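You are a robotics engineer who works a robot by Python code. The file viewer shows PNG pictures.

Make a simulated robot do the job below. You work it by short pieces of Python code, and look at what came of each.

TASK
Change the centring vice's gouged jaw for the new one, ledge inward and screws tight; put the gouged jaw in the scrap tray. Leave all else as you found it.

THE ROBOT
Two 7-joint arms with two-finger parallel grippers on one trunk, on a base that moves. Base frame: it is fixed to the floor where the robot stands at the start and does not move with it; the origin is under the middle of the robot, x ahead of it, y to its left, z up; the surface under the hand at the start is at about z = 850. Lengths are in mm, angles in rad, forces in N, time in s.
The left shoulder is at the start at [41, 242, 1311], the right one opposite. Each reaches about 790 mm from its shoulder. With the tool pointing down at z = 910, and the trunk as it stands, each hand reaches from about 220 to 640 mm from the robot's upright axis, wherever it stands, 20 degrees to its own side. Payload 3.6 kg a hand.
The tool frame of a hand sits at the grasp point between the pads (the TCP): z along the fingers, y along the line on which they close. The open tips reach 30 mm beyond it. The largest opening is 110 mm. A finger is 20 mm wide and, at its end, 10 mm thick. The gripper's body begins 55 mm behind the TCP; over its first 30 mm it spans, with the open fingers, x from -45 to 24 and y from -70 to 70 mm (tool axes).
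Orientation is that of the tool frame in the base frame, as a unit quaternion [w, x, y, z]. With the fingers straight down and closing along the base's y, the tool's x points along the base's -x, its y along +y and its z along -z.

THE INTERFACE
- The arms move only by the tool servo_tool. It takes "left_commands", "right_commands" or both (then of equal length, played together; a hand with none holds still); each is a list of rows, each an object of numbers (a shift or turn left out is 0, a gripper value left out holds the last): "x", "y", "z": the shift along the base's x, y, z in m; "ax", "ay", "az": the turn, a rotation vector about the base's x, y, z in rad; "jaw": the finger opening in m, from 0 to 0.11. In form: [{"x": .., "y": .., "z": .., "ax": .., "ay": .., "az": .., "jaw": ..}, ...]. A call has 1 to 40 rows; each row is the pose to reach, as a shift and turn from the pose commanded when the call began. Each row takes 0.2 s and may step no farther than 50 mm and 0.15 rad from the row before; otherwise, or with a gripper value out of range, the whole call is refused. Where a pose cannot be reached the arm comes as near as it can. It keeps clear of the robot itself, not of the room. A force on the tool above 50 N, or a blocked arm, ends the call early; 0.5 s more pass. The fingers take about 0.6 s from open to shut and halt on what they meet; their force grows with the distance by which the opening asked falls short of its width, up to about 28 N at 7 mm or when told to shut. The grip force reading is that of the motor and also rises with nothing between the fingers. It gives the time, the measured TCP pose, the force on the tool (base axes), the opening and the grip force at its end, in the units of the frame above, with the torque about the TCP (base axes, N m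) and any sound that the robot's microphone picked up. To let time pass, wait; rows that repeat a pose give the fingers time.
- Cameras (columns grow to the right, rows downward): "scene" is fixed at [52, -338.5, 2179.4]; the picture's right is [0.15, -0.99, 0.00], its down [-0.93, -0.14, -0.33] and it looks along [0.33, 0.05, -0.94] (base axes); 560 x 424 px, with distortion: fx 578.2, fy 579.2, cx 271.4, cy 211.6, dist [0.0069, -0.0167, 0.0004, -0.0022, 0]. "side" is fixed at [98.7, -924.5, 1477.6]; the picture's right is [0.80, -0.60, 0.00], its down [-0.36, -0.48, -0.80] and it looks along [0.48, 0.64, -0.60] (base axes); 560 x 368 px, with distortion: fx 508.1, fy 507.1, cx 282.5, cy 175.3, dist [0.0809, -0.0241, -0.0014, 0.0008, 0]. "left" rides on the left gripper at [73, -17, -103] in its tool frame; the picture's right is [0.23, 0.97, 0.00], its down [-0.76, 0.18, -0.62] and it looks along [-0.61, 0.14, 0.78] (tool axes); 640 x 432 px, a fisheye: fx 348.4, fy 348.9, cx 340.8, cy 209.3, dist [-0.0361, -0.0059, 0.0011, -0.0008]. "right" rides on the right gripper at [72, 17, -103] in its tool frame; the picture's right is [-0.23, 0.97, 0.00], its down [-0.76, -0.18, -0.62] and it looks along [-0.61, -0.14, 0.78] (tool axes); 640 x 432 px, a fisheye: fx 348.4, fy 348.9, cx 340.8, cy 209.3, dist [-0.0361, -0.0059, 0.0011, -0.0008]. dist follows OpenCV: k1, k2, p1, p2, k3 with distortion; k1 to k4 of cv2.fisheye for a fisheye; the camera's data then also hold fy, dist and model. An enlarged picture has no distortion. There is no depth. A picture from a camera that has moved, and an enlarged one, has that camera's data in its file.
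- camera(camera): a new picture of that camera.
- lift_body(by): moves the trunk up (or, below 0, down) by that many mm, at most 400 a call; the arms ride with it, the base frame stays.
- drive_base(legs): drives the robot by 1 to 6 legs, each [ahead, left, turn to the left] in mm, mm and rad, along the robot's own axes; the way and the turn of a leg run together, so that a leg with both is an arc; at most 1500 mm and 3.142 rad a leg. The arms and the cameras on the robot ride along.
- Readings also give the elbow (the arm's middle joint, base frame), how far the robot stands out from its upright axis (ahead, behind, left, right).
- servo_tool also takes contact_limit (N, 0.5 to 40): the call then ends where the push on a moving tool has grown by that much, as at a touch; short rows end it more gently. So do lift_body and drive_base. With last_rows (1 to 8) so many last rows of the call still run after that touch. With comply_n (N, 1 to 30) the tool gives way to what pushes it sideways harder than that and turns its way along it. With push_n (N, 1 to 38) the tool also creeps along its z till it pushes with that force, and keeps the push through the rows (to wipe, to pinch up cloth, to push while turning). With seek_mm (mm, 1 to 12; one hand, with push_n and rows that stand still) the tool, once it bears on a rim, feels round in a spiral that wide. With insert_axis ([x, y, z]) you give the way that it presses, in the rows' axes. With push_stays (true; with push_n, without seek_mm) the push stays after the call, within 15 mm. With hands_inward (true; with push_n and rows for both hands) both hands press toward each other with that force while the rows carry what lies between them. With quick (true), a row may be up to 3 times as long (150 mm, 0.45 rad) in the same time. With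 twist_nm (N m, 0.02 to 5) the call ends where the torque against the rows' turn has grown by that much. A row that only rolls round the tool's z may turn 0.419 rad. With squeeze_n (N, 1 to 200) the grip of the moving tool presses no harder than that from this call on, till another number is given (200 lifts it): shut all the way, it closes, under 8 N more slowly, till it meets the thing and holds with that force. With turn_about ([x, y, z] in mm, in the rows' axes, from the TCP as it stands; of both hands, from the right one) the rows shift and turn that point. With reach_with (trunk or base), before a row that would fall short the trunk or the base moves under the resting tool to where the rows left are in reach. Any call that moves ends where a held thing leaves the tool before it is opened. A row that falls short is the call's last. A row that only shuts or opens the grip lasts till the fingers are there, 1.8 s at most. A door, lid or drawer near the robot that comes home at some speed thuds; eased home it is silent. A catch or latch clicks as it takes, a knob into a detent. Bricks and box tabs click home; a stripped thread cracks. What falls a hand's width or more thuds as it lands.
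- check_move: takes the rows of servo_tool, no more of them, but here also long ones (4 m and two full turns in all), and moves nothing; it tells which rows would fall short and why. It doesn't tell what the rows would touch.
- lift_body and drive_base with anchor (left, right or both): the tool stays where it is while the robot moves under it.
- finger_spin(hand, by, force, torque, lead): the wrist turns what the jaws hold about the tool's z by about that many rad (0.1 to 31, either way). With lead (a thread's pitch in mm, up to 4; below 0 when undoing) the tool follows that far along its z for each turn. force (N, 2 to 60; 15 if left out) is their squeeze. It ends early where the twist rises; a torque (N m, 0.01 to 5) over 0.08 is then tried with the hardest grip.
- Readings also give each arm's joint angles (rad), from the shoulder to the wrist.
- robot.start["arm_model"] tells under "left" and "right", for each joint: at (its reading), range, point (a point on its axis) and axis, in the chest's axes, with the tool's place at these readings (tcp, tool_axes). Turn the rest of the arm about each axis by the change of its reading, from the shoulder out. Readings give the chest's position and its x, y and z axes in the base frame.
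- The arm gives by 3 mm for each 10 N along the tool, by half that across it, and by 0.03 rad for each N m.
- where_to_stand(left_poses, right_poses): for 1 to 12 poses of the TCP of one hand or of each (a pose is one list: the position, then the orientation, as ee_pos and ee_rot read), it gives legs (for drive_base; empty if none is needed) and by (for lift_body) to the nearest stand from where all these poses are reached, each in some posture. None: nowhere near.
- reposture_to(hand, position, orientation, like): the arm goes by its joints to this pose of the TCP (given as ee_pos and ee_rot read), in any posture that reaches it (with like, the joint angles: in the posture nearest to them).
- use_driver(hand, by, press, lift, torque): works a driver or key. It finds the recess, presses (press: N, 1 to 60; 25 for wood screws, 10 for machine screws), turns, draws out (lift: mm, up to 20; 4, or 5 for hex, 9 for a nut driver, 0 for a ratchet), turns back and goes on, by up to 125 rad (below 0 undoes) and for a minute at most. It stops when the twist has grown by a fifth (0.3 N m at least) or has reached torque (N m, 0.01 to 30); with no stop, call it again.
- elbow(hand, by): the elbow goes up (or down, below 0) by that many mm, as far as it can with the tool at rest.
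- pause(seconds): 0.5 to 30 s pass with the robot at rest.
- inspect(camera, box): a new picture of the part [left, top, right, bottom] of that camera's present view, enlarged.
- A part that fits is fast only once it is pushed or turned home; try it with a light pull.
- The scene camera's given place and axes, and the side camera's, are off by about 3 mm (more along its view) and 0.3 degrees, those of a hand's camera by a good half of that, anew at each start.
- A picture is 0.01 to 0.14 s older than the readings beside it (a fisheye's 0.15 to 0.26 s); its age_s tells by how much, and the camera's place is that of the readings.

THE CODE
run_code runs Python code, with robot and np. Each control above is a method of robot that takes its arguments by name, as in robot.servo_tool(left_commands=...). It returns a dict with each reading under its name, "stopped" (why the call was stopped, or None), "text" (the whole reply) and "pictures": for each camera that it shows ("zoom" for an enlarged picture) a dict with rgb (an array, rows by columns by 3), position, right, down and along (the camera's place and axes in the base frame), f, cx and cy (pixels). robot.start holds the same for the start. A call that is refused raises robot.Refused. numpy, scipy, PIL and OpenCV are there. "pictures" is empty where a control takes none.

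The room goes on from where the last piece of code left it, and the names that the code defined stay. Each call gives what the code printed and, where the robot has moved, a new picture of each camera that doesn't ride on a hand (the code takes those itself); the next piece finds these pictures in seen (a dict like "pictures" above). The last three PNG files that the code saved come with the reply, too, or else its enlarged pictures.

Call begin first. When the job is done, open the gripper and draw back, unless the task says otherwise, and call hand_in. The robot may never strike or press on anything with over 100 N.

Request:
begin()

```text
The code runs in /workdir/runs/start0.
time: 0.0
left_ee_pos: [349.2, -1.4, 1137.7]
left_ee_rot: [0.0, 0.0, 1.0, -0.001]
left_contact_force: [-0.3, 0.0, -0.4]
left_torque: [0.0, -0.02, 0.0]
left_finger_gap: 109.9
left_gripper_force: 0.1
left_joint angles: [1.686, 0.241, -1.569, 1.92, 2.238, -1.904, 2.293]
left_elbow: [351.7, 285.2, 1327.7]
right_ee_pos: [415.8, -390.4, 1131.7]
right_ee_rot: [0.0, 0.001, 1.0, 0.0]
right_contact_force: [0.5, 0.5, -0.3]
right_torque: [-0.02, 0.01, -0.01]
right_finger_gap: 110.1
right_gripper_force: 0.1
right_joint angles: [1.251, 1.236, -1.075, 1.878, 2.246, -2.159, 1.356]
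right_elbow: [161.9, -530.2, 1278.2]
trunk travel left (down, up): [-425.0, 338.0]
robot x, y, heading: [0.6, 0.1, -0.0]
stands out: [467.0, 270.0, 339.0, 599.0]
chest position: [21.0, 0.3, 1311.7]
chest axes: [[0.9982, 0.0, -0.0594], [0.0, 1.0, 0.0002], [0.0594, -0.0002, 0.9982]]
at 0 s; pictures: scene, side
```

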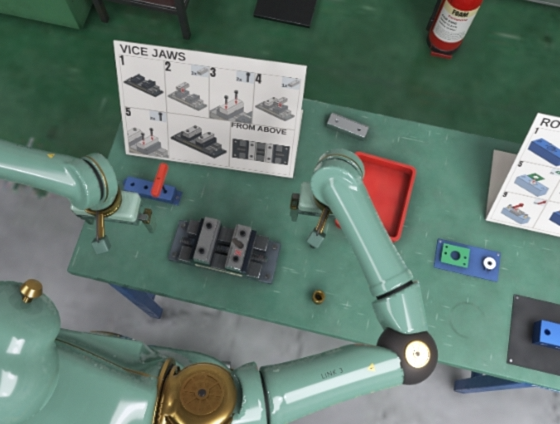

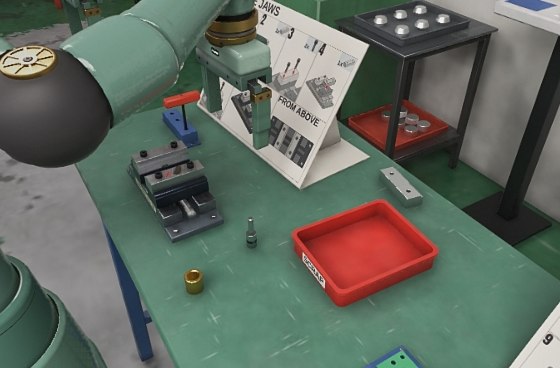

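```python
from PIL import Image
import cv2
def save(p,name):
    Image.fromarray(np.asarray(p['rgb']).astype(np.uint8)).save(name)
r=robot.inspect(camera="scene",box=[105,35,315,185]); save(r['pictures']['zoom'],'a.png'); print(r['text'])
r=robot.inspect(camera="scene",box=[155,200,295,300]); save(r['pictures']['zoom'],'b.png')
r=robot.inspect(camera="side",box=[110,80,280,250]); save(r['pictures']['zoom'],'c.png')
print(robot.start.keys()); print(robot.start['arm_model'])
```

```text
2.67 times; it has an f, cx and cy of its own
dict_keys(['stopped', 'text', 'time', 'left_ee_pos', 'left_ee_rot', 'left_contact_force', 'left_torque', 'left_finger_gap', 'left_gripper_force', 'left_joint angles', 'left_elbow', 'right_ee_pos', 'right_ee_rot', 'right_contact_force', 'right_torque', 'right_finger_gap', 'right_gripper_force', 'right_joint angles', 'right_elbow', 'trunk travel left (down, up)', 'robot x, y, heading', 'stands out', 'chest position', 'chest axes', 'pictures', 'arm_model'])
{'left': {'at': [1.68546, 0.24033, -1.56992, 1.92056, 2.23838, -1.90398, 2.29336], 'range': [[-1.15192, 2.96706], [-0.40143, 2.56563], [-2.56563, 2.56563], [0.03491, 2.51327], [-2.86234, 2.86234], [-2.86234, 2.86234], [-3.00197, 3.00197]], 'point': [[19.4, 173.9, 0.2], [19.4, 242.0, 0.2], [109.7, 264.2, 10.6], [327.3, 287.9, 35.8], [346.1, 193.1, 38.1], [324.9, -1.5, 35.8], [328.2, -1.5, -19.1]], 'axis': [[0.0, -1.0, 0.0002], [-0.1149, 0.0002, 0.9934], [-0.9648, -0.2381, -0.1115], [0.1151, -0.0011, -0.9934], [0.1086, 0.994, 0.0115], [-0.6789, 0.572, 0.4604], [-0.0598, 0.0, 0.9982]], 'slides': [False, False, False, False, False, False, False], 'tcp': [336.2, -1.5, -153.8], 'tool_axes': [[-0.9982, -0.0009, -0.0598], [-0.0009, 1.0, -0.0001], [0.0598, 0.0, -0.9982]]}, 'right': {'at': [1.25053, 1.23639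, -1.07477, 1.87832, 2.24537, -2.15827, 1.3556], 'range': [[-1.15192, 2.96706], [-0.40143, 2.56563], [-2.56563, 2.56563], [0.03491, 2.51327], [-2.86234, 2.86234], [-2.86234, 2.86234], [-3.00197, 3.00197]], 'point': [[19.4, -173.4, 0.3], [19.4, -241.5, 0.3], [48.6, -329.9, -9.4], [144.0, -527.8, -26.3], [234.6, -499.8, -7.9], [391.3, -389.9, 33.8], [394.6, -389.9, -21.1]], 'axis': [[0.0, -1.0, 0.0002], [-0.3144, -0.0002, -0.9493], [0.3115, -0.9446, -0.103], [-0.1503, -0.156, 0.9762], [0.7999, 0.5611, 0.2128], [0.8743, -0.1847, -0.4489], [0.0594, -0.0008, -0.9982]], 'slides': [False, False, False, False, False, False, False], 'tcp': [402.6, -390.0, -155.8], 'tool_axes': [[-0.9982, -0.0007, -0.0594], [-0.0006, 1.0, -0.0008], [0.0594, -0.0008, -0.9982]]}}
at 0 s; pictures: a.png, b.png, c.png
```

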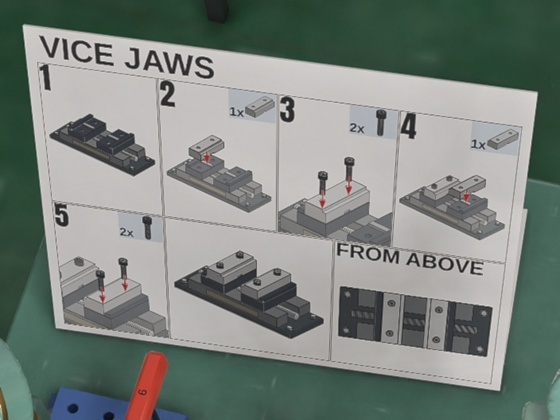

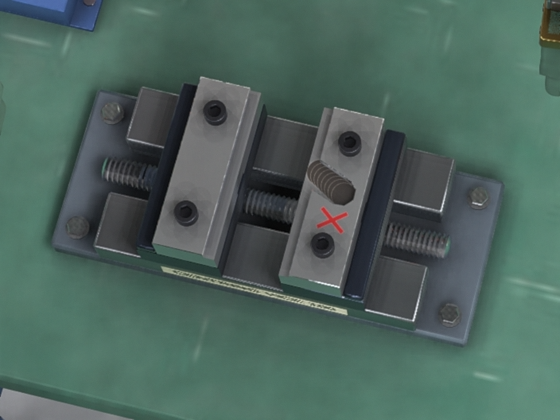

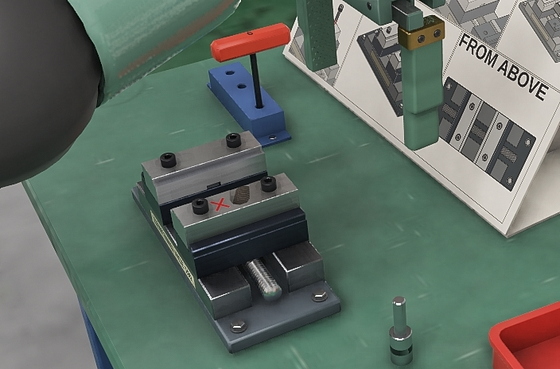

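```python
def zoom(cam,box,name):
    r=robot.inspect(camera=cam,box=box); p=r['pictures']['zoom']; save(p,name); return p
z1=zoom("scene",[110,150,203,220],'a.png')
z2=zoom("scene",[305,95,398,165],'b.png')
z3=zoom("side",[355,155,448,217],'c.png')
print({k:v for k,v in z1.items() if k!='rgb'})
print({k:v for k,v in robot.start['pictures']['scene'].items() if k!='rgb'})
```

```text
{'position': array([  52. , -338.5, 2179.4]), 'right': array([ 0.1479, -0.989 ,  0.    ]), 'down': array([-0.9327, -0.1395, -0.3327]), 'along': array([ 0.3291,  0.0492, -0.943 ]), 'f': 3478.9, 'cx': 969.7, 'cy': 369.5, 'age_s': 0.037}
{'position': array([  52. , -338.5, 2179.4]), 'right': array([ 0.1479, -0.989 ,  0.    ]), 'down': array([-0.9327, -0.1395, -0.3327]), 'along': array([ 0.3291,  0.0492, -0.943 ]), 'f': 578.2, 'cx': 271.4, 'cy': 211.6, 'fy': 579.2, 'dist': array([ 0.0069, -0.0167,  0.0004, -0.0022,  0.    ]), 'model': 'radial', 'age_s': 0.037}
at 0 s; pictures: a.png, b.png, c.png
```

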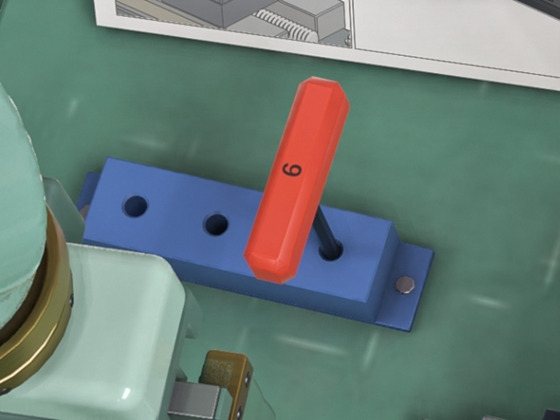

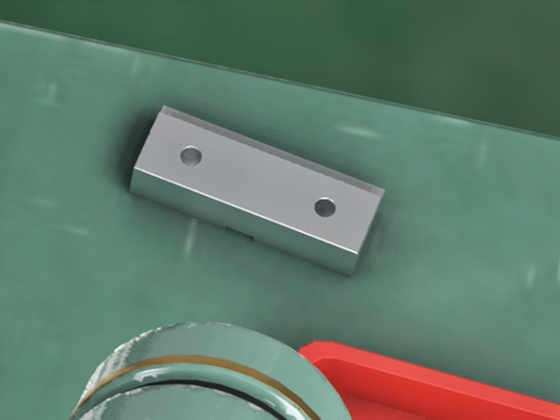

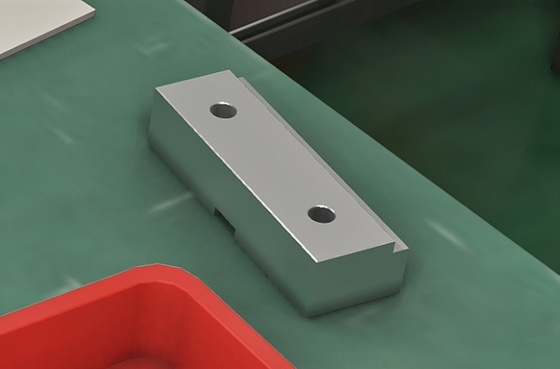

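```python
from scipy.spatial.transform import Rotation as Rot
np.set_printoptions(precision=2,suppress=True,linewidth=150)
def ray(p,u,v):
    f=p['f']; fy=p.get('fy',f)
    if 'dist' in p and p.get('model') is not None:
        K=np.array([[f,0,p['cx']],[0,fy,p['cy']],[0,0,1.]])
        pt=np.array([[[u,v]]],float)
        if 'fish' in p['model']:
            q=cv2.fisheye.undistortPoints(pt,K,np.array(p['dist'],float))[0,0]
        else:
            q=cv2.undistortPoints(pt,K,np.array(p['dist'],float))[0,0]
    else:
        q=[(u-p['cx'])/f,(v-p['cy'])/fy]
    d=q[0]*np.array(p['right'])+q[1]*np.array(p['down'])+np.array(p['along'])
    return np.array(p['position'],float),d/np.linalg.norm(d)
def onz(p,u,v,z):
    o,d=ray(p,u,v); return o+d*(z-o[2])/d[2]
def tri(*obs):
    A=np.zeros((3,3));b=np.zeros(3);R=[]
    for p,u,v in obs:
        o,d=ray(p,u,v);M=np.eye(3)-np.outer(d,d);A+=M;b+=M@o;R.append((o,M))
    X=np.linalg.solve(A,b)
    return X,np.array([np.linalg.norm(M@(X-o)) for o,M in R])
def proj(p,X):
    X=np.array(X,float)-np.array(p['position'])
    c=np.array([X@np.array(p['right']),X@np.array(p['down']),X@np.array(p['along'])])
    f=p['f']; fy=p.get('fy',f)
    K=np.array([[f,0,p['cx']],[0,fy,p['cy']],[0,0,1.]])
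    if 'dist' in p and p.get('model') is not None:
        if 'fish' in p['model']:
            return cv2.fisheye.projectPoints(c.reshape(1,1,3),np.zeros(3),np.zeros(3),K,np.array(p['dist'],float))[0].ravel()
        return cv2.projectPoints(c.reshape(1,1,3),np.zeros(3),np.zeros(3),K,np.array(p['dist'],float))[0].ravel()
    return np.array([f*c[0]/c[2]+p['cx'],fy*c[1]/c[2]+p['cy']])
print('new holes',tri((z2,190.5,155.5),(z3,223,110)),tri((z2,325,207),(z3,321,213.5)))
zv=zoom("scene",[180,205,273,275],'a.png')
zs=zoom("side",[125,135,218,196],'b.png')
zk=zoom("side",[140,85,233,146],'c.png')
```

```text
new holes (array([ 772.43, -396.42,  866.87]), array([4.22, 4.22])) (array([ 756.39, -455.08,  867.01]), array([4.34, 4.34]))
at 0 s; pictures: a.png, b.png, c.png
```

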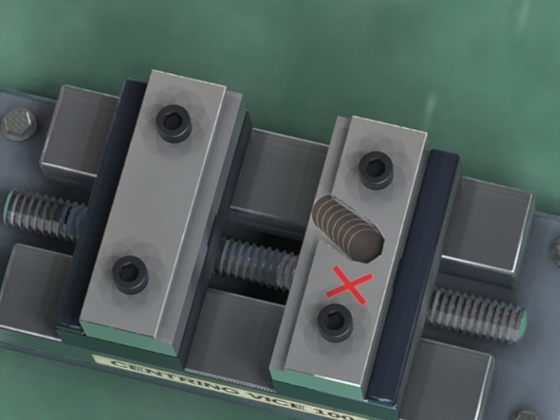

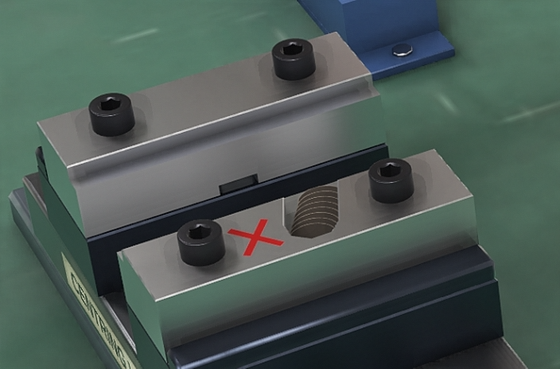

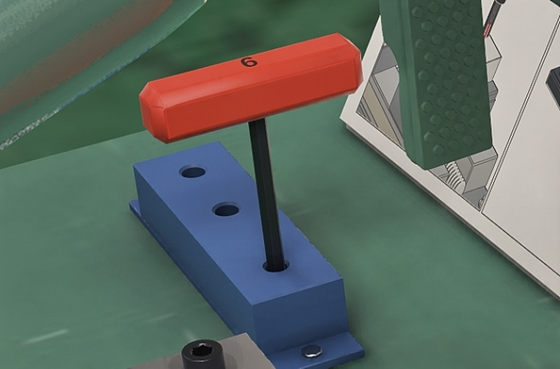

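```python
for n,a,b in [('Rfar',(375,167),(391,168)),('Rnear',(335,321),(199,231)),('Lfar',(174,121.5),(293,49)),('Lnear',(130,273),(110,103))]:
    print(n,tri((zv,*a),(zs,*b)))
print('key top',tri((z1,292,170),(zk,250,62)))
print('key hole',tri((z1,330,250),(zk,276,265)))
pl=robot.camera(camera='left')['pictures']['left']; save(pl,'a.png')
pr=robot.camera(camera='right')['pictures']['right']; save(pr,'b.png')
print({k:v for k,v in pr.items() if k!='rgb'})
```

```text
Rfar (array([ 421.4 , -216.12,  939.7 ]), array([3.58, 3.58]))
Rnear (array([ 360.52, -211.53,  940.3 ]), array([3.71, 3.71]))
Lfar (array([ 427.99, -138.76,  939.56]), array([3.49, 3.49]))
Lnear (array([ 367.54, -133.79,  940.5 ]), array([3.45, 3.45]))
key top (array([515.93,  -8.01, 959.4 ]), array([3.12, 3.12]))
key hole (array([516.19,  -7.53, 874.48]), array([3.49, 3.49]))
{'position': array([ 341.3, -373.6, 1234.8]), 'right': array([ 0.23,  0.97, -0.  ]), 'down': array([ 0.76, -0.18,  0.62]), 'along': array([ 0.61, -0.14, -0.78]), 'f': 348.4, 'cx': 340.8, 'cy': 209.3, 'fy': 348.9, 'dist': array([-0.04, -0.01,  0.  , -0.  ]), 'model': 'fisheye', 'age_s': 0.22}
at 0 s; pictures: a.png, b.png
```

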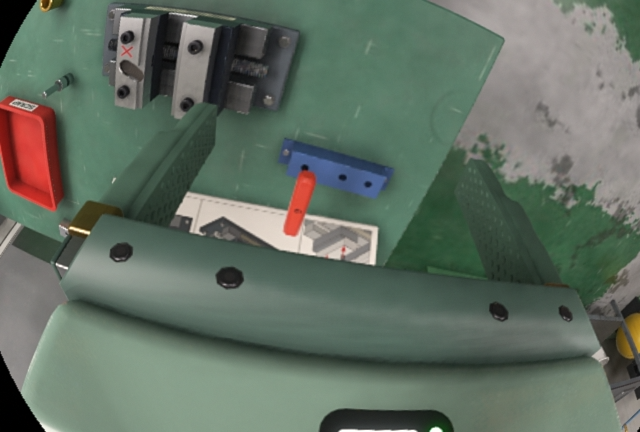

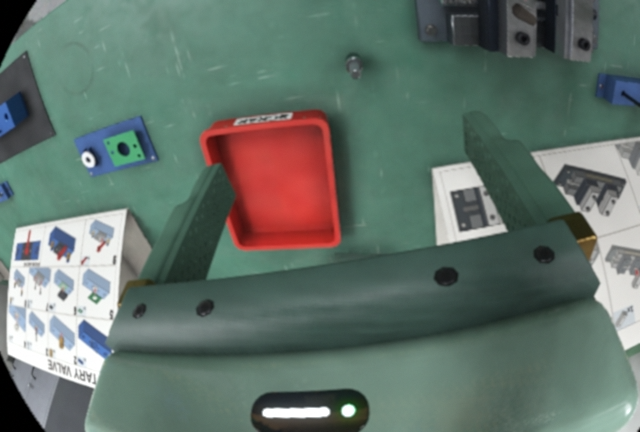

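```python
S={'r':robot.start}
def upd(r):
    S['r']=r; return r
def q2R(q): return Rot.from_quat([q[1],q[2],q[3],q[0]])
def R2q(R):
    q=R.as_quat(); return [q[3],q[0],q[1],q[2]]
R0=q2R([0,0,1,0])
def Rz(deg): return Rot.from_euler('z',deg,degrees=True)
def down(yaw): return Rz(yaw)*R0
def pose(h):
    r=S['r']; return np.array(r[h+'_ee_pos'],float),q2R(r[h+'_ee_rot'])
def yaw_of(R):
    x=-R.as_matrix()[:,0]; return np.degrees(np.arctan2(x[1],x[0]))
def show(h):
    r=S['r'];p,R=pose(h)
    print(h,'t',r['time'],'pos',p,'yaw %.2f'%yaw_of(R),'z',np.round(R.as_matrix()[:,2]*1000,1),'F',r[h+'_contact_force'],'T',r[h+'_torque'],'gap',r[h+'_finger_gap'],'gf',r[h+'_gripper_force'],'stop',r['stopped'])
def mkrows(dp,rv,jaw=None,step=35,astep=0.12,nmin=1):
    dp=np.array(dp,float);rv=np.array(rv,float)
    n=max(nmin,int(np.ceil(np.linalg.norm(dp)/step)),int(np.ceil(np.linalg.norm(rv)/astep)))
    rows=[]
    for i in range(1,n+1):
        t=i/n
        d=dict(x=dp[0]*t/1000,y=dp[1]*t/1000,z=dp[2]*t/1000,ax=rv[0]*t,ay=rv[1]*t,az=rv[2]*t)
        d={k:float(v) for k,v in d.items()}
        if jaw is not None: d['jaw']=jaw/1000
        rows.append(d)
    return rows
def rel(h,dp,rv=(0,0,0),jaw=None,step=35,astep=0.12,nmin=1,**kw):
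    return upd(robot.servo_tool(**{h+'_commands':mkrows(dp,rv,jaw,step,astep,nmin)},**kw))
def delta(h,p,R):
    p0,Rc=pose(h)
    return np.array(p,float)-p0,((R*Rc.inv()).as_rotvec() if R is not None else np.zeros(3))
def goto(h,p,R=None,**kw):
    dp,rv=delta(h,p,R); r=rel(h,dp,rv,**kw); show(h); return r
def chk(h,p,R=None):
    dp,rv=delta(h,p,R); r=robot.check_move(**{h+'_commands':mkrows(dp,rv,step=50,astep=0.15)}); print(r['text'])
def cam(c,name=None):
    p=robot.camera(camera=c)['pictures'][c]
    if c in('left','right'): p['tcp']=pose(c)
    if name: save(p,name)
    return p
def zoom(c,box,name=None):
    p=robot.inspect(camera=c,box=[int(round(b)) for b in box])['pictures']['zoom']
    if c in('left','right'): p['tcp']=pose(c)
    if name: save(p,name)
    return p
chk('right',[415,-225,1020],down(0))
r=goto('right',[415,-260,1100],down(0))
r=goto('right',[415,-225,1010],down(0))
print(r['text']); print(r['pictures'].keys())
p1=cam('right','a.png')
```

```text
every row is in reach
right t 1.3 pos [ 412.4 -259.7 1098.8] yaw -0.11 z [   -2.    -2. -1000.] F [0.0, -0.2, -0.3] T [0.04, -0.02, -0.03] gap 110.1 gf 0.1 stop None
right t 2.5 pos [ 418.  -225.1 1010.6] yaw -0.11 z [   -2.    -2. -1000.] F [0.9, 1.1, 0.5] T [-0.05, 0.01, 0.02] gap 110.1 gf 0.2 stop None
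time: 2.5
left_ee_pos: [349.1, -1.4, 1137.6]
left_ee_rot: [0.0, 0.0, 1.0, -0.001]
left_contact_force: [-0.1, 0.7, -0.4]
left_torque: [0.02, -0.03, 0.0]
left_finger_gap: 109.9
left_gripper_force: 0.0
left_joint angles: [1.684, 0.241, -1.571, 1.92, 2.236, -1.902, 2.292]
left_elbow: [351.7, 285.2, 1327.7]
right_ee_pos: [418.0, -225.1, 1010.6]
right_ee_rot: [-0.001, 0.001, 1.0, -0.001]
right_contact_force: [0.9, 1.1, 0.5]
right_torque: [-0.05, 0.01, 0.02]
right_finger_gap: 110.1
right_gripper_force: 0.2
right_joint angles: [1.063, 0.834, -1.211, 1.922, 1.854, -1.99, 1.665]
right_elbow: [241.6, -454.9, 1196.6]
right joints allow a turn about the tool's z of: [1.396, -4.887]
trunk travel left (down, up): [-425.0, 338.0]
robot x, y, heading: [0.6, 0.1, -0.0]
stands out: [472.0, 270.0, 339.0, 527.0]
chest position: [21.5, -0.5, 1312.9]
chest axes: [[0.9983, 0.0, -0.0589], [0.0, 1.0, 0.0002], [0.0589, -0.0002, 0.9983]]
dict_keys([])
at 2 s; pictures: scene, side, a.png
```

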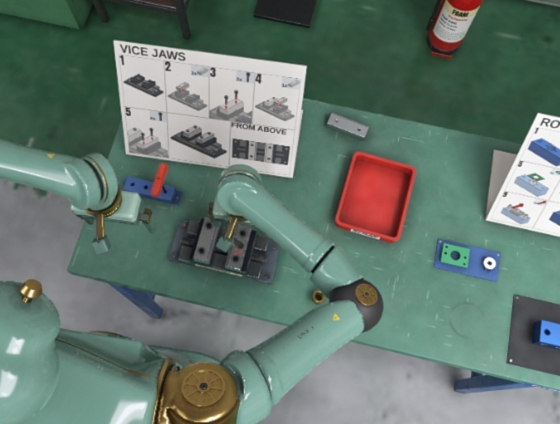

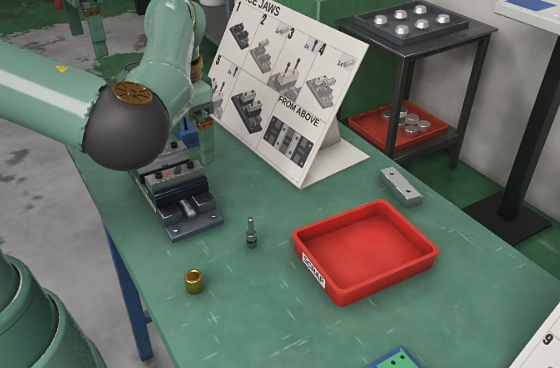

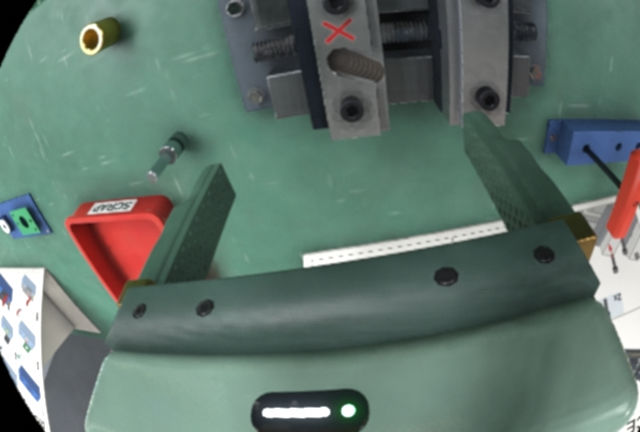

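```python
upd(robot.pause(seconds=0.5)); show('right')
goto('right',[365,-215,1000],down(0))
upd(robot.pause(seconds=0.5)); show('right')
p2=cam('right','a.png')
A=np.array([421.4,-216.1,945]);B=np.array([360.5,-211.5,945])
def zat(c,X,w=110,name=None):
    p=robot.camera(camera=c)['pictures'][c]
    u,v=proj(p,X); H,W=p['rgb'].shape[:2]; h=w*H/W
    l=min(max(u-w/2,0),W-w); t=min(max(v-h/2,0),H-h)
    return zoom(c,[l,t,l+w,t+h],name)
za=zat('right',A,110,'b.png'); zb=zat('right',B,110,'c.png')
print(proj(za,A),proj(zb,B))
print({k:v for k,v in za.items() if k!='rgb'})
```

```text
right t 3.0 pos [ 418.  -225.1 1010.8] yaw -0.11 z [    0.     0. -1000.] F [0.7, 0.2, -0.1] T [-0.03, -0.02, 0.02] gap 110.1 gf 0.0 stop None
right t 3.8 pos [ 362.8 -215.9 1000.6] yaw 0.69 z [    4.     0. -1000.] F [0.1, 0.0, 0.5] T [0.03, 0.03, -0.01] gap 110.1 gf 0.1 stop None
right t 4.3 pos [ 362.8 -216.  1000.5] yaw 0.69 z [    2.     0. -1000.] F [0.2, -1.1, -0.4] T [-0.02, 0.02, 0.02] gap 110.1 gf 0.0 stop None
[317.11 319.52] [319.85 330.22]
{'position': array([ 290. , -198.5, 1103. ]), 'right': array([ 0.22,  0.98, -0.  ]), 'down': array([ 0.76, -0.17,  0.62]), 'along': array([ 0.61, -0.14, -0.78]), 'f': 1989.6, 'cx': 206.0, 'cy': 275.0, 'age_s': 0.225, 'tcp': (array([ 362.8, -216. , 1000.5]), Rotation.from_matrix(array([[-1.  , -0.01,  0.  ],
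                            [-0.01,  1.  ,  0.  ],
                            [-0.  , -0.  , -1.  ]])))}
at 4 s; pictures: scene, side, a.png, b.png, c.png
```

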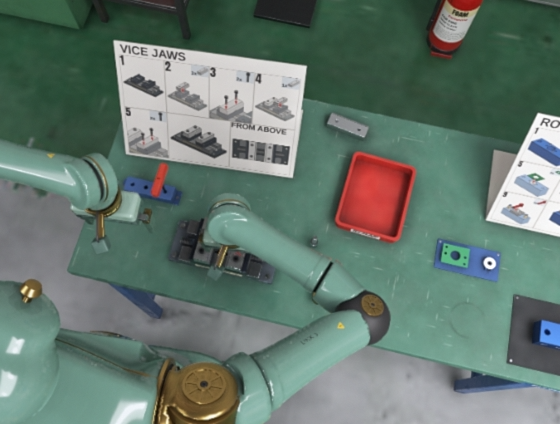

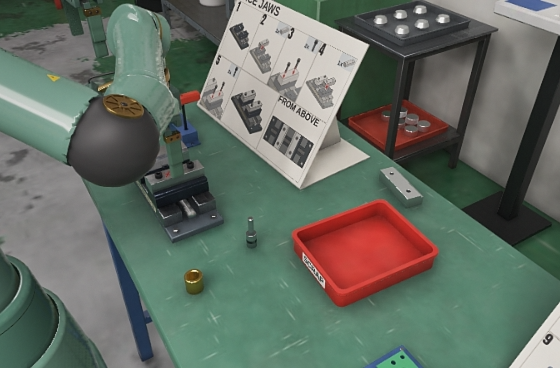

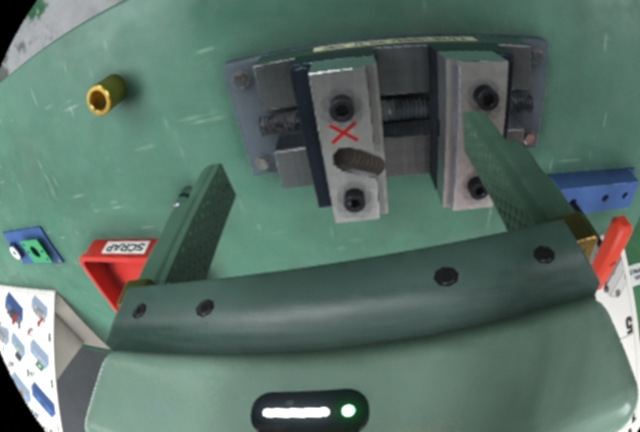

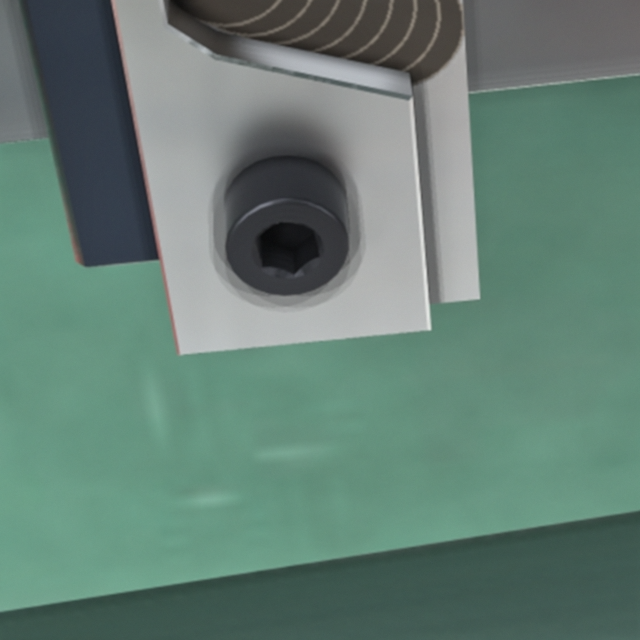

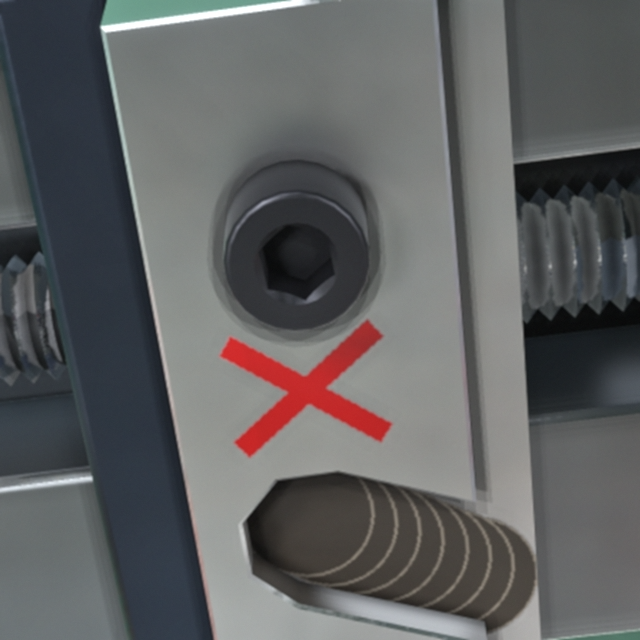

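```python
OBS=[] # (cam, picture, name, u, v)
OBS+=[('right',za,'A',288,247),('right',zb,'B',297,260),('right',za,'c_fo',179,354),('right',za,'c_fi',430,330),('right',zb,'c_no',104,29),('right',za,'l_fi',480,299)]
def goto(h,p,R=None,fine=0,tol=0.5,**kw):
    dp,rv=delta(h,p,R); r=rel(h,dp,rv,**kw)
    for i in range(fine):
        if r['stopped']: break
        dp,rv=delta(h,p,R)
        if np.linalg.norm(dp)<tol and np.linalg.norm(rv)<0.005: break
        r=rel(h,dp,rv,nmin=2)
    show(h); return r
chk('right',[385,-225,1010],down(90))
goto('right',[375,-225,1010],down(90))
upd(robot.pause(seconds=0.5))
p2=cam('right','a.png')
A=np.array([414,-219,946]);B=np.array([354,-214,946])
za=zat('right',A,110,'b.png'); zb=zat('right',B,110,'c.png')
```

```text
every row is in reach
right t 7.2 pos [ 376.3 -223.5 1008.6] yaw 89.68 z [    1.4    -1.4 -1000. ] F [-0.4, 0.7, 0.3] T [-0.01, 0.01, 0.0] gap 110.1 gf 0.1 stop None
at 8 s; pictures: scene, side, a.png, b.png, c.png
```

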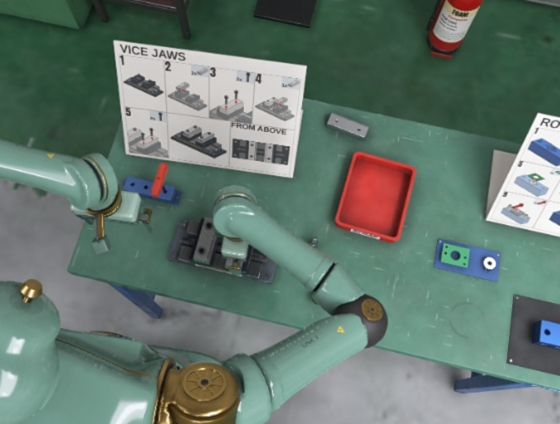

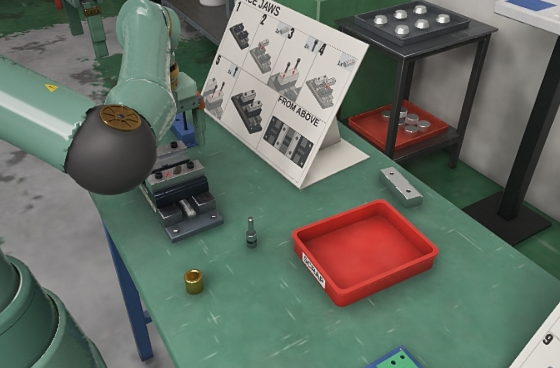

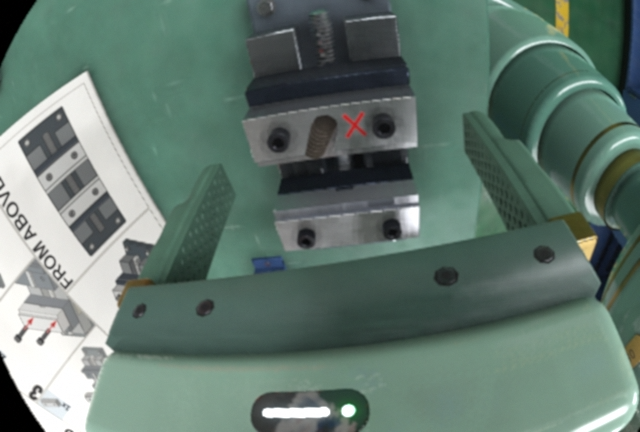

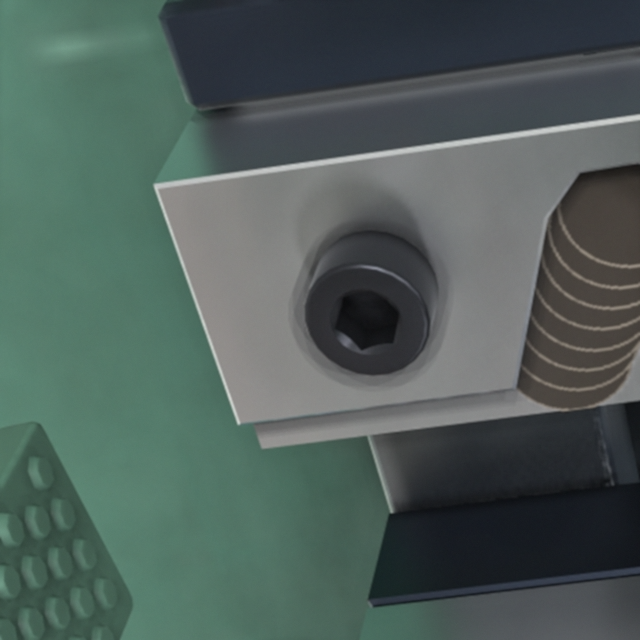

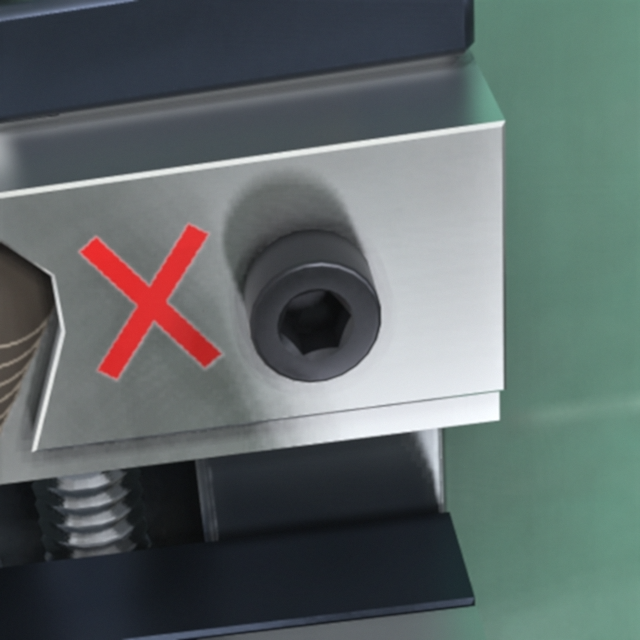

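```python
OBS+=[('right',za,'A',367,320),('right',zb,'B',315,322),('right',za,'c_fo',156,186),('right',za,'c_fi',239,423),('right',zb,'c_no',503,123),('right',zb,'c_ni',503,389),('right',za,'l_fi',262,448),('right',zb,'l_ni',499,420)]
goto('right',[385,-215,1015],down(175))
upd(robot.pause(seconds=0.5))
p2=cam('right','a.png')
za=zat('right',A,110,'b.png'); zb=zat('right',B,110,'c.png')
```

```text
right t 10.8 pos [ 384.2 -215.8 1014.7] yaw 175.30 z [   -2.      0.1 -1000. ] F [0.1, -0.1, -0.3] T [0.01, -0.01, 0.03] gap 110.1 gf 0.1 stop None
at 11 s; pictures: scene, side, a.png, b.png, c.png
```

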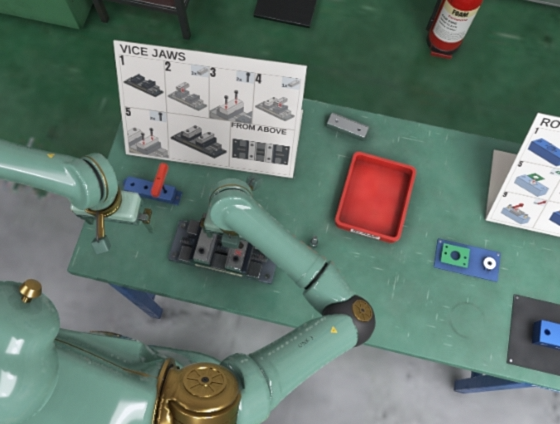

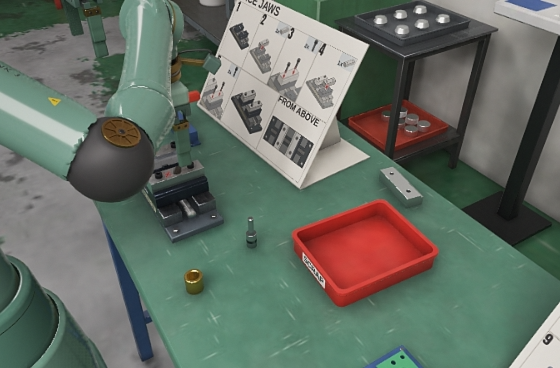

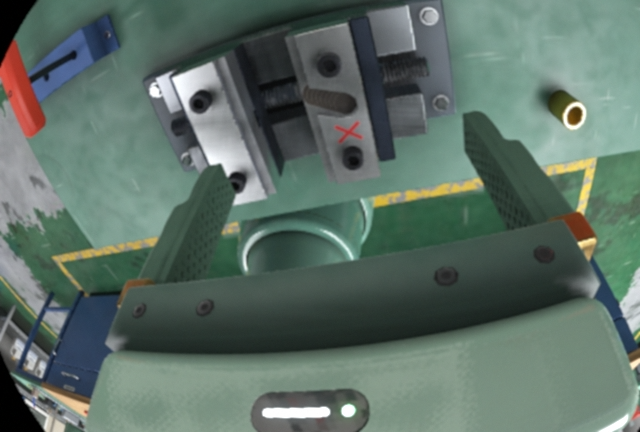

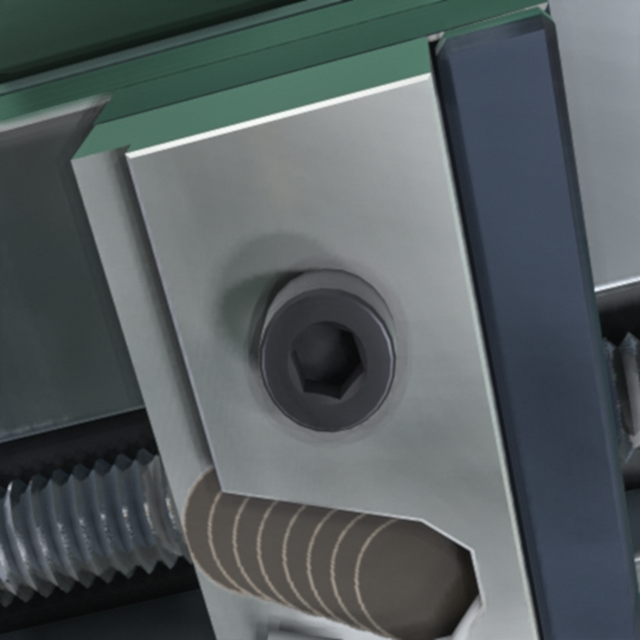

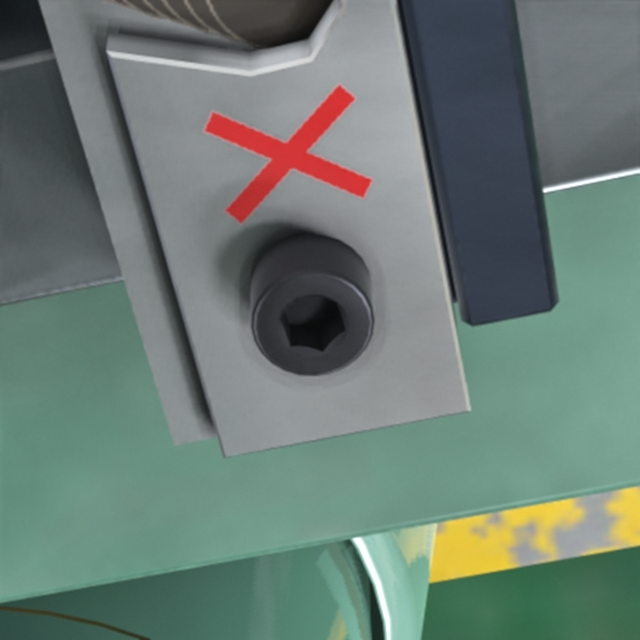

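```python
OBS+=[('right',za,'A',327,360),('right',zb,'B',313,323),('right',za,'c_fo',431,75),('right',za,'c_fi',127,154),('right',zb,'c_no',469,410),('right',zb,'c_ni',225,457),('right',za,'l_fi',72,159),('right',zb,'l_ni',175,445)]
from scipy.optimize import least_squares
CAL={'left':np.zeros(6),'right':np.zeros(6)}
def corr(p,c,cal=None):
    if c not in CAL: return p
    cal=CAL[c] if cal is None else cal
    R=p['tcp'][1]; q=dict(p)
    q['position']=np.array(p['position'])+R.apply(cal[:3])
    D=Rot.from_rotvec(R.apply(cal[3:]))
    for k in('right','down','along'): q[k]=D.apply(np.array(p[k]))
    return q
def bundle(OBS):
    names=sorted({o[2] for o in OBS}); X0=[]
    for n in names:
        ob=[(o[1],o[3],o[4]) for o in OBS if o[2]==n]
        X0.append(tri(*ob)[0])
    def res(x):
        cal={'left':x[:6],'right':x[6:12]};out=[]
        for c,p,n,u,v in OBS:
            X=x[12+3*names.index(n):][:3]
            q=corr(p,c,cal[c]); dist=np.linalg.norm(X-q['position'])
            out+=list((proj(q,X)-[u,v])*dist/q['f']/0.3)
        out+=list(x[:12]/np.array([1.7]*3+[0.003]*3+[1.7]*3+[0.003]*3))
        return np.array(out)
    s=least_squares(res,np.r_[np.zeros(12),np.ravel(X0)],x_scale='jac')
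    CAL['left']=s.x[:6];CAL['right']=s.x[6:12]
    P={n:s.x[12+3*i:][:3] for i,n in enumerate(names)}
    print('cal L',CAL['left'][:3],CAL['left'][3:]*1000,'R',CAL['right'][:3],CAL['right'][3:]*1000)
    print('res mm',s.fun[:-12]*0.3)
    for n in P: print(n,P[n])
    return P
for n in ['A','B']: print(n,tri(*[(o[1],o[3],o[4]) for o in OBS if o[2]==n]))
P=bundle(OBS)
print(np.linalg.norm(P['A']-P['B']),np.degrees(np.arctan2(*(P['A']-P['B'])[[1,0]])))
```

```text
A (array([ 411.94, -218.15,  943.37]), array([0.97, 0.62, 0.38]))
B (array([ 353.48, -213.05,  943.87]), array([1.14, 0.83, 0.37]))
cal L [0. 0. 0.] [0. 0. 0.] R [-3.07 -1.53 -0.64] [-2.9   0.26  0.59]
res mm [-0.36 -0.19 -0.51 -0.3  -0.57 -0.14 -0.27 -0.21 -0.75 -0.44 -0.27 -0.19  0.23  0.55  0.05  0.72  0.29  0.49  0.26  0.6  -0.18  0.87  0.31  0.38
  0.21  0.53  0.24  0.29  0.13 -0.34  0.13 -0.4  -0.04 -0.31  0.24 -0.35  0.11 -0.4   0.28 -0.42  0.17 -0.29  0.22 -0.33]
A [ 410.58 -218.09  950.2 ]
B [ 354.34 -213.13  950.79]
c_fi [ 430.43 -206.35  942.81]
c_fo [ 427.89 -233.29  942.8 ]
c_ni [ 336.78 -198.18  943.21]
c_no [ 334.78 -224.87  943.79]
l_fi [ 431.05 -200.64  938.45]
l_ni [ 337.02 -192.29  938.67]
56.46656102763947 -5.035251470671619
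at 11 s; pictures: none, as the robot has not moved
```

```python
goto('right',[440,-255,1000],down(90))
upd(robot.pause(seconds=0.5))
M=(A+B)/2
zc=zat('right',M,190,'a.png')
goto('right',[315,-255,1000],down(90))
upd(robot.pause(seconds=0.5))
zd=zat('right',M,190,'b.png')
for z in(zc,zd): print({n:proj(corr(z,'right'),P[n]) for n in P})
```

```text
right t 14.3 pos [ 439.7 -254.1 1001.3] yaw 89.92 z [   -7.1     1.4 -1000. ] F [-0.3, 0.1, 0.2] T [-0.03, -0.02, -0.01] gap 110.1 gf 0.0 stop None
right t 16.0 pos [ 313.  -256.3  999.9] yaw 89.92 z [    2.8    -2.8 -1000. ] F [0.0, -0.7, -0.5] T [-0.01, 0.01, -0.02] gap 110.1 gf 0.0 stop None
{'A': array([144.91, 354.58]), 'B': array([450.82, 319.01]), 'c_fi': array([ 49.35, 400.38]), 'c_fo': array([ 38.91, 285.49]), 'c_ni': array([520.5 , 344.98]), 'c_no': array([552.89, 222.93]), 'l_fi': array([ 49.18, 410.16]), 'l_ni': array([505.22, 356.98])}
{'A': array([221.09, 334.61]), 'B': array([498.54, 304.64]), 'c_fi': array([174.17, 369.15]), 'c_fo': array([116.15, 268.61]), 'c_ni': array([607.26, 321.48]), 'c_no': array([581.68, 215.67]), 'l_fi': array([192.02, 374.93]), 'l_ni': array([613.83, 328.81])}
at 16 s; pictures: scene, side, a.png, b.png
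```

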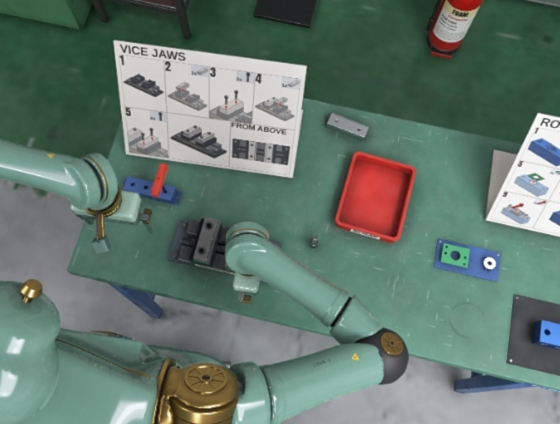

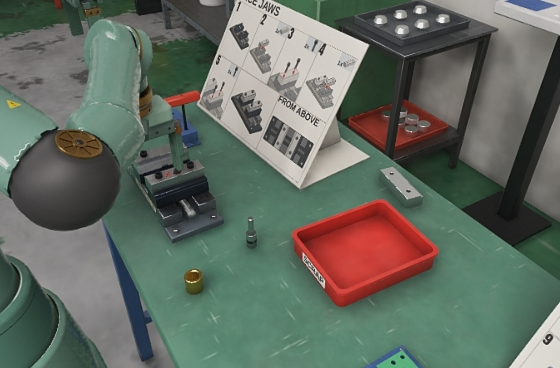

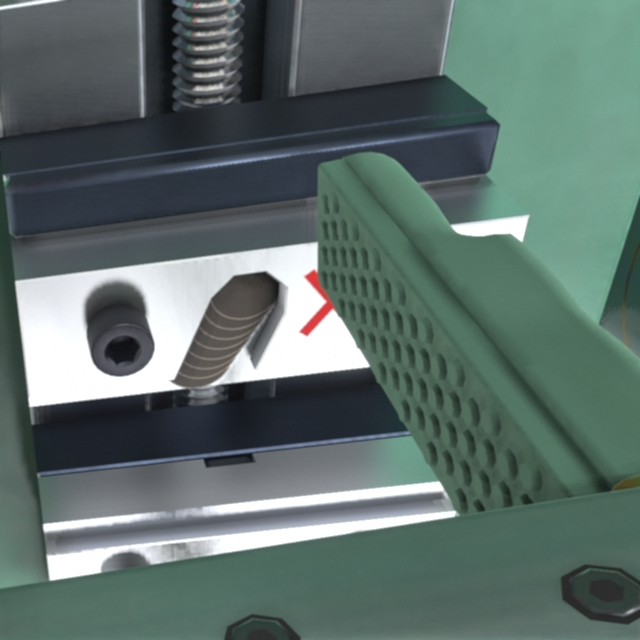

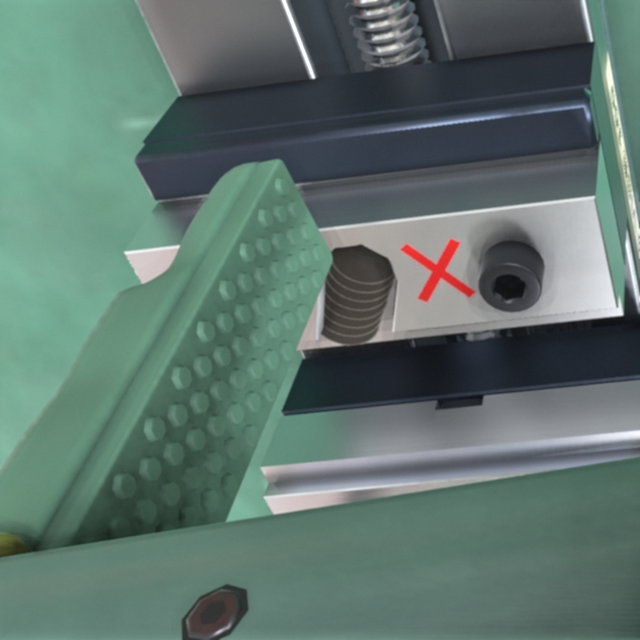

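```python
OBS+=[('right',zc,'A',122,350),('right',zc,'c_no',529,215),('right',zc,'c_fo',14,280),('right',zd,'B',509,287),('right',zd,'c_fo',124,252),('right',zd,'c_no',594,197),('right',zd,'c_ni',619,311)]
P=bundle(OBS)
print(np.linalg.norm(P['A']-P['B']),np.degrees(np.arctan2(*(P['A']-P['B'])[[1,0]])),np.linalg.norm(P['c_fo']-P['c_no']))
```

```text
cal L [0. 0. 0.] [0. 0. 0.] R [ 1.43 -0.68 -0.84] [-1.23  3.23 -3.86]
res mm [-0.45 -0.4  -0.67 -0.5  -0.73 -0.34 -0.32 -0.32 -0.95 -0.75 -0.33 -0.3   0.1   0.56 -0.28  0.54  0.03  0.29  0.18  0.73 -0.44  0.49  0.11  0.59
  0.14  0.66  0.22  0.27  0.22 -0.41  0.28 -0.64  0.18 -0.73  0.28 -0.36  0.44 -0.58  0.34 -0.26  0.21 -0.3   0.2  -0.3   0.04  0.23 -0.17  0.48
  0.22  0.19  0.34  0.58  0.41  0.46  0.26  0.38  0.08 -0.24]
A [ 413.02 -218.21  940.11]
B [ 353.41 -213.31  940.31]
c_fi [ 433.99 -205.62  932.41]
c_fo [ 431.63 -234.41  932.05]
c_ni [ 334.69 -197.41  932.8 ]
c_no [ 332.54 -225.99  932.67]
l_fi [ 434.63 -199.56  927.74]
l_ni [ 334.64 -190.98  927.27]
59.81005267791153 -4.696822787393912 99.45110555109216
at 16 s; pictures: none, as the robot has not moved
```

```python
A=np.array([413.0,-218.2,940.2]);B=np.array([353.4,-213.3,940.2]);VY=-4.7
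sc=seen['scene'];sd=seen['side']
print('sheet BR',tri((sc,293,178),(sd,301,188)),'TR',tri((sc,307,66),(sd,369,43)),'BL',onz(sc,126,157,845))
print('pin',tri((sc,314,240),(sd,251,218)),'brass',tri((sc,318,297),(sd,194,275)))
for a,b in [((356,153),(383,200)),((416,167),(439,250)),((400,243),(337,291)),((335,224),(291,233))]: print('tray',tri((sc,*a),(sd,*b)))
goto('right',[380,-400,1050],down(90))
goto('left',[470,-8,1040],down(0))
upd(robot.pause(seconds=0.5))
pl=cam('left','a.png')
K=np.array([508,-11,960.])
zk1=zat('left',K-[0,0,30],220,'b.png')
```

```text
sheet BR (array([ 608.4 , -308.28,  850.48]), array([2.84, 2.84])) TR (array([ 758.13, -308.28, 1115.2 ]), array([3.01, 3.01])) BL [607.92 116.01 845.  ]
pin (array([ 441.13, -378.75,  908.27]), array([0.77, 0.77])) brass (array([ 316.8 , -405.26,  875.68]), array([2.63, 2.63]))
tray (array([ 686.19, -453.69,  877.41]), array([3.25, 3.25]))
tray (array([ 666.57, -601.02,  880.02]), array([6.04, 6.04]))
tray (array([ 463.87, -575.4 ,  895.53]), array([4.25, 4.25]))
tray (array([ 494.57, -423.29,  878.56]), array([2.94, 2.94]))
right t 18.0 pos [ 381.5 -398.6 1051. ] yaw 89.92 z [    1.4    -1.4 -1000. ] F [-0.3, -0.7, -1.1] T [0.04, 0.04, 0.01] gap 110.1 gf 0.1 stop None
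left t 19.6 pos [ 468.6   -8.4 1040.5] yaw -0.00 z [   -2.     0. -1000.] F [-0.3, -0.1, 0.1] T [0.01, 0.0, 0.0] gap 109.9 gf 0.1 stop None
at 20 s; pictures: scene, side, a.png, b.png
```

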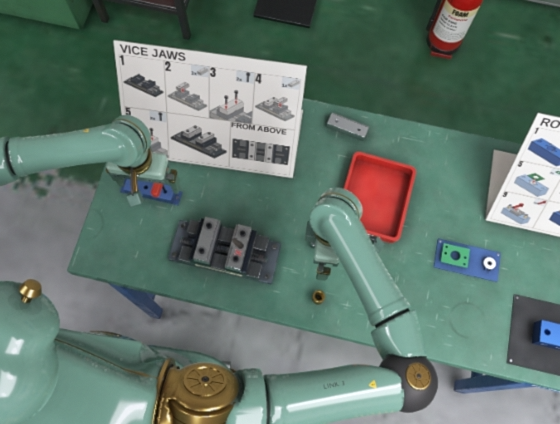

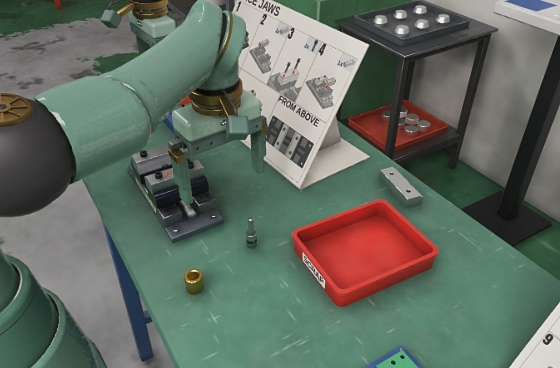

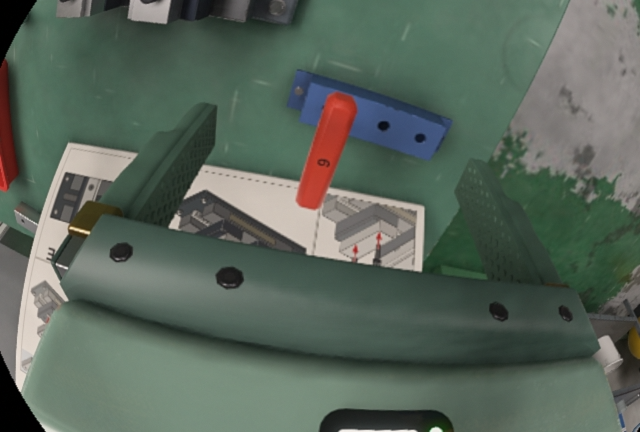

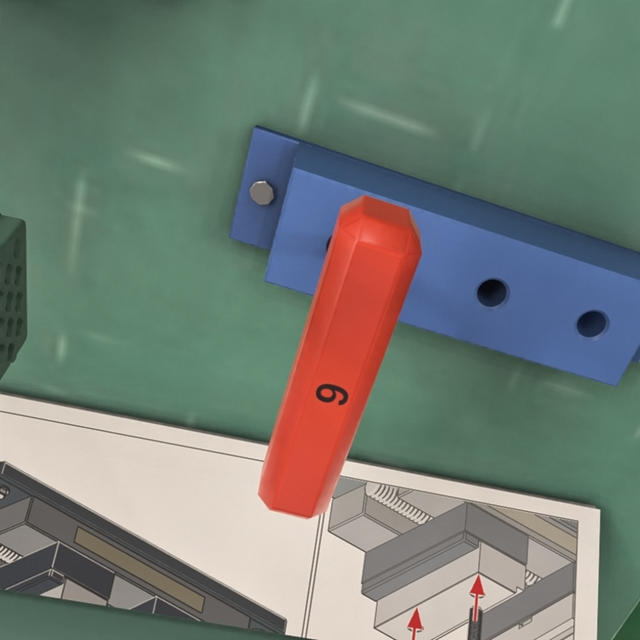

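```python
print(S['r']['text'])
chk('left',[505,10,1030],down(-80)); chk('left',[505,-30,1030],down(80))
```

```text
time: 20.1
left_ee_pos: [468.6, -8.7, 1040.4]
left_ee_rot: [0.0, 0.0, 1.0, -0.001]
left_contact_force: [-0.9, 0.4, 0.2]
left_mean force: [0.07, 0.22, 0.21]
left_torque: [-0.01, 0.0, -0.01]
left_finger_gap: 109.9
left_gripper_force: 0.0
left_joint angles: [1.415, 0.131, -1.536, 1.365, 1.953, -1.859, 1.826]
left_elbow: [347.4, 256.0, 1245.8]
right_ee_pos: [379.8, -400.1, 1049.4]
right_ee_rot: [0.0, -0.707, 0.708, -0.001]
right_contact_force: [0.2, 0.2, 0.4]
right_mean force: [0.18, -0.07, -0.16]
right_torque: [-0.01, 0.04, 0.04]
right_finger_gap: 110.1
right_gripper_force: 0.0
right_joint angles: [0.829, 1.307, -0.887, 1.967, 1.962, -1.888, -0.374]
right_elbow: [126.6, -536.7, 1249.9]
trunk travel left (down, up): [-425.0, 338.0]
robot x, y, heading: [0.6, 0.1, -0.0]
stands out: [523.0, 270.0, 314.0, 608.0]
chest position: [20.7, 0.7, 1313.6]
chest axes: [[0.9983, 0.0, -0.0583], [0.0, 1.0, 0.0002], [0.0583, -0.0002, 0.9983]]
every row is in reach
every row is in reach
at 20 s; pictures: scene, side
```

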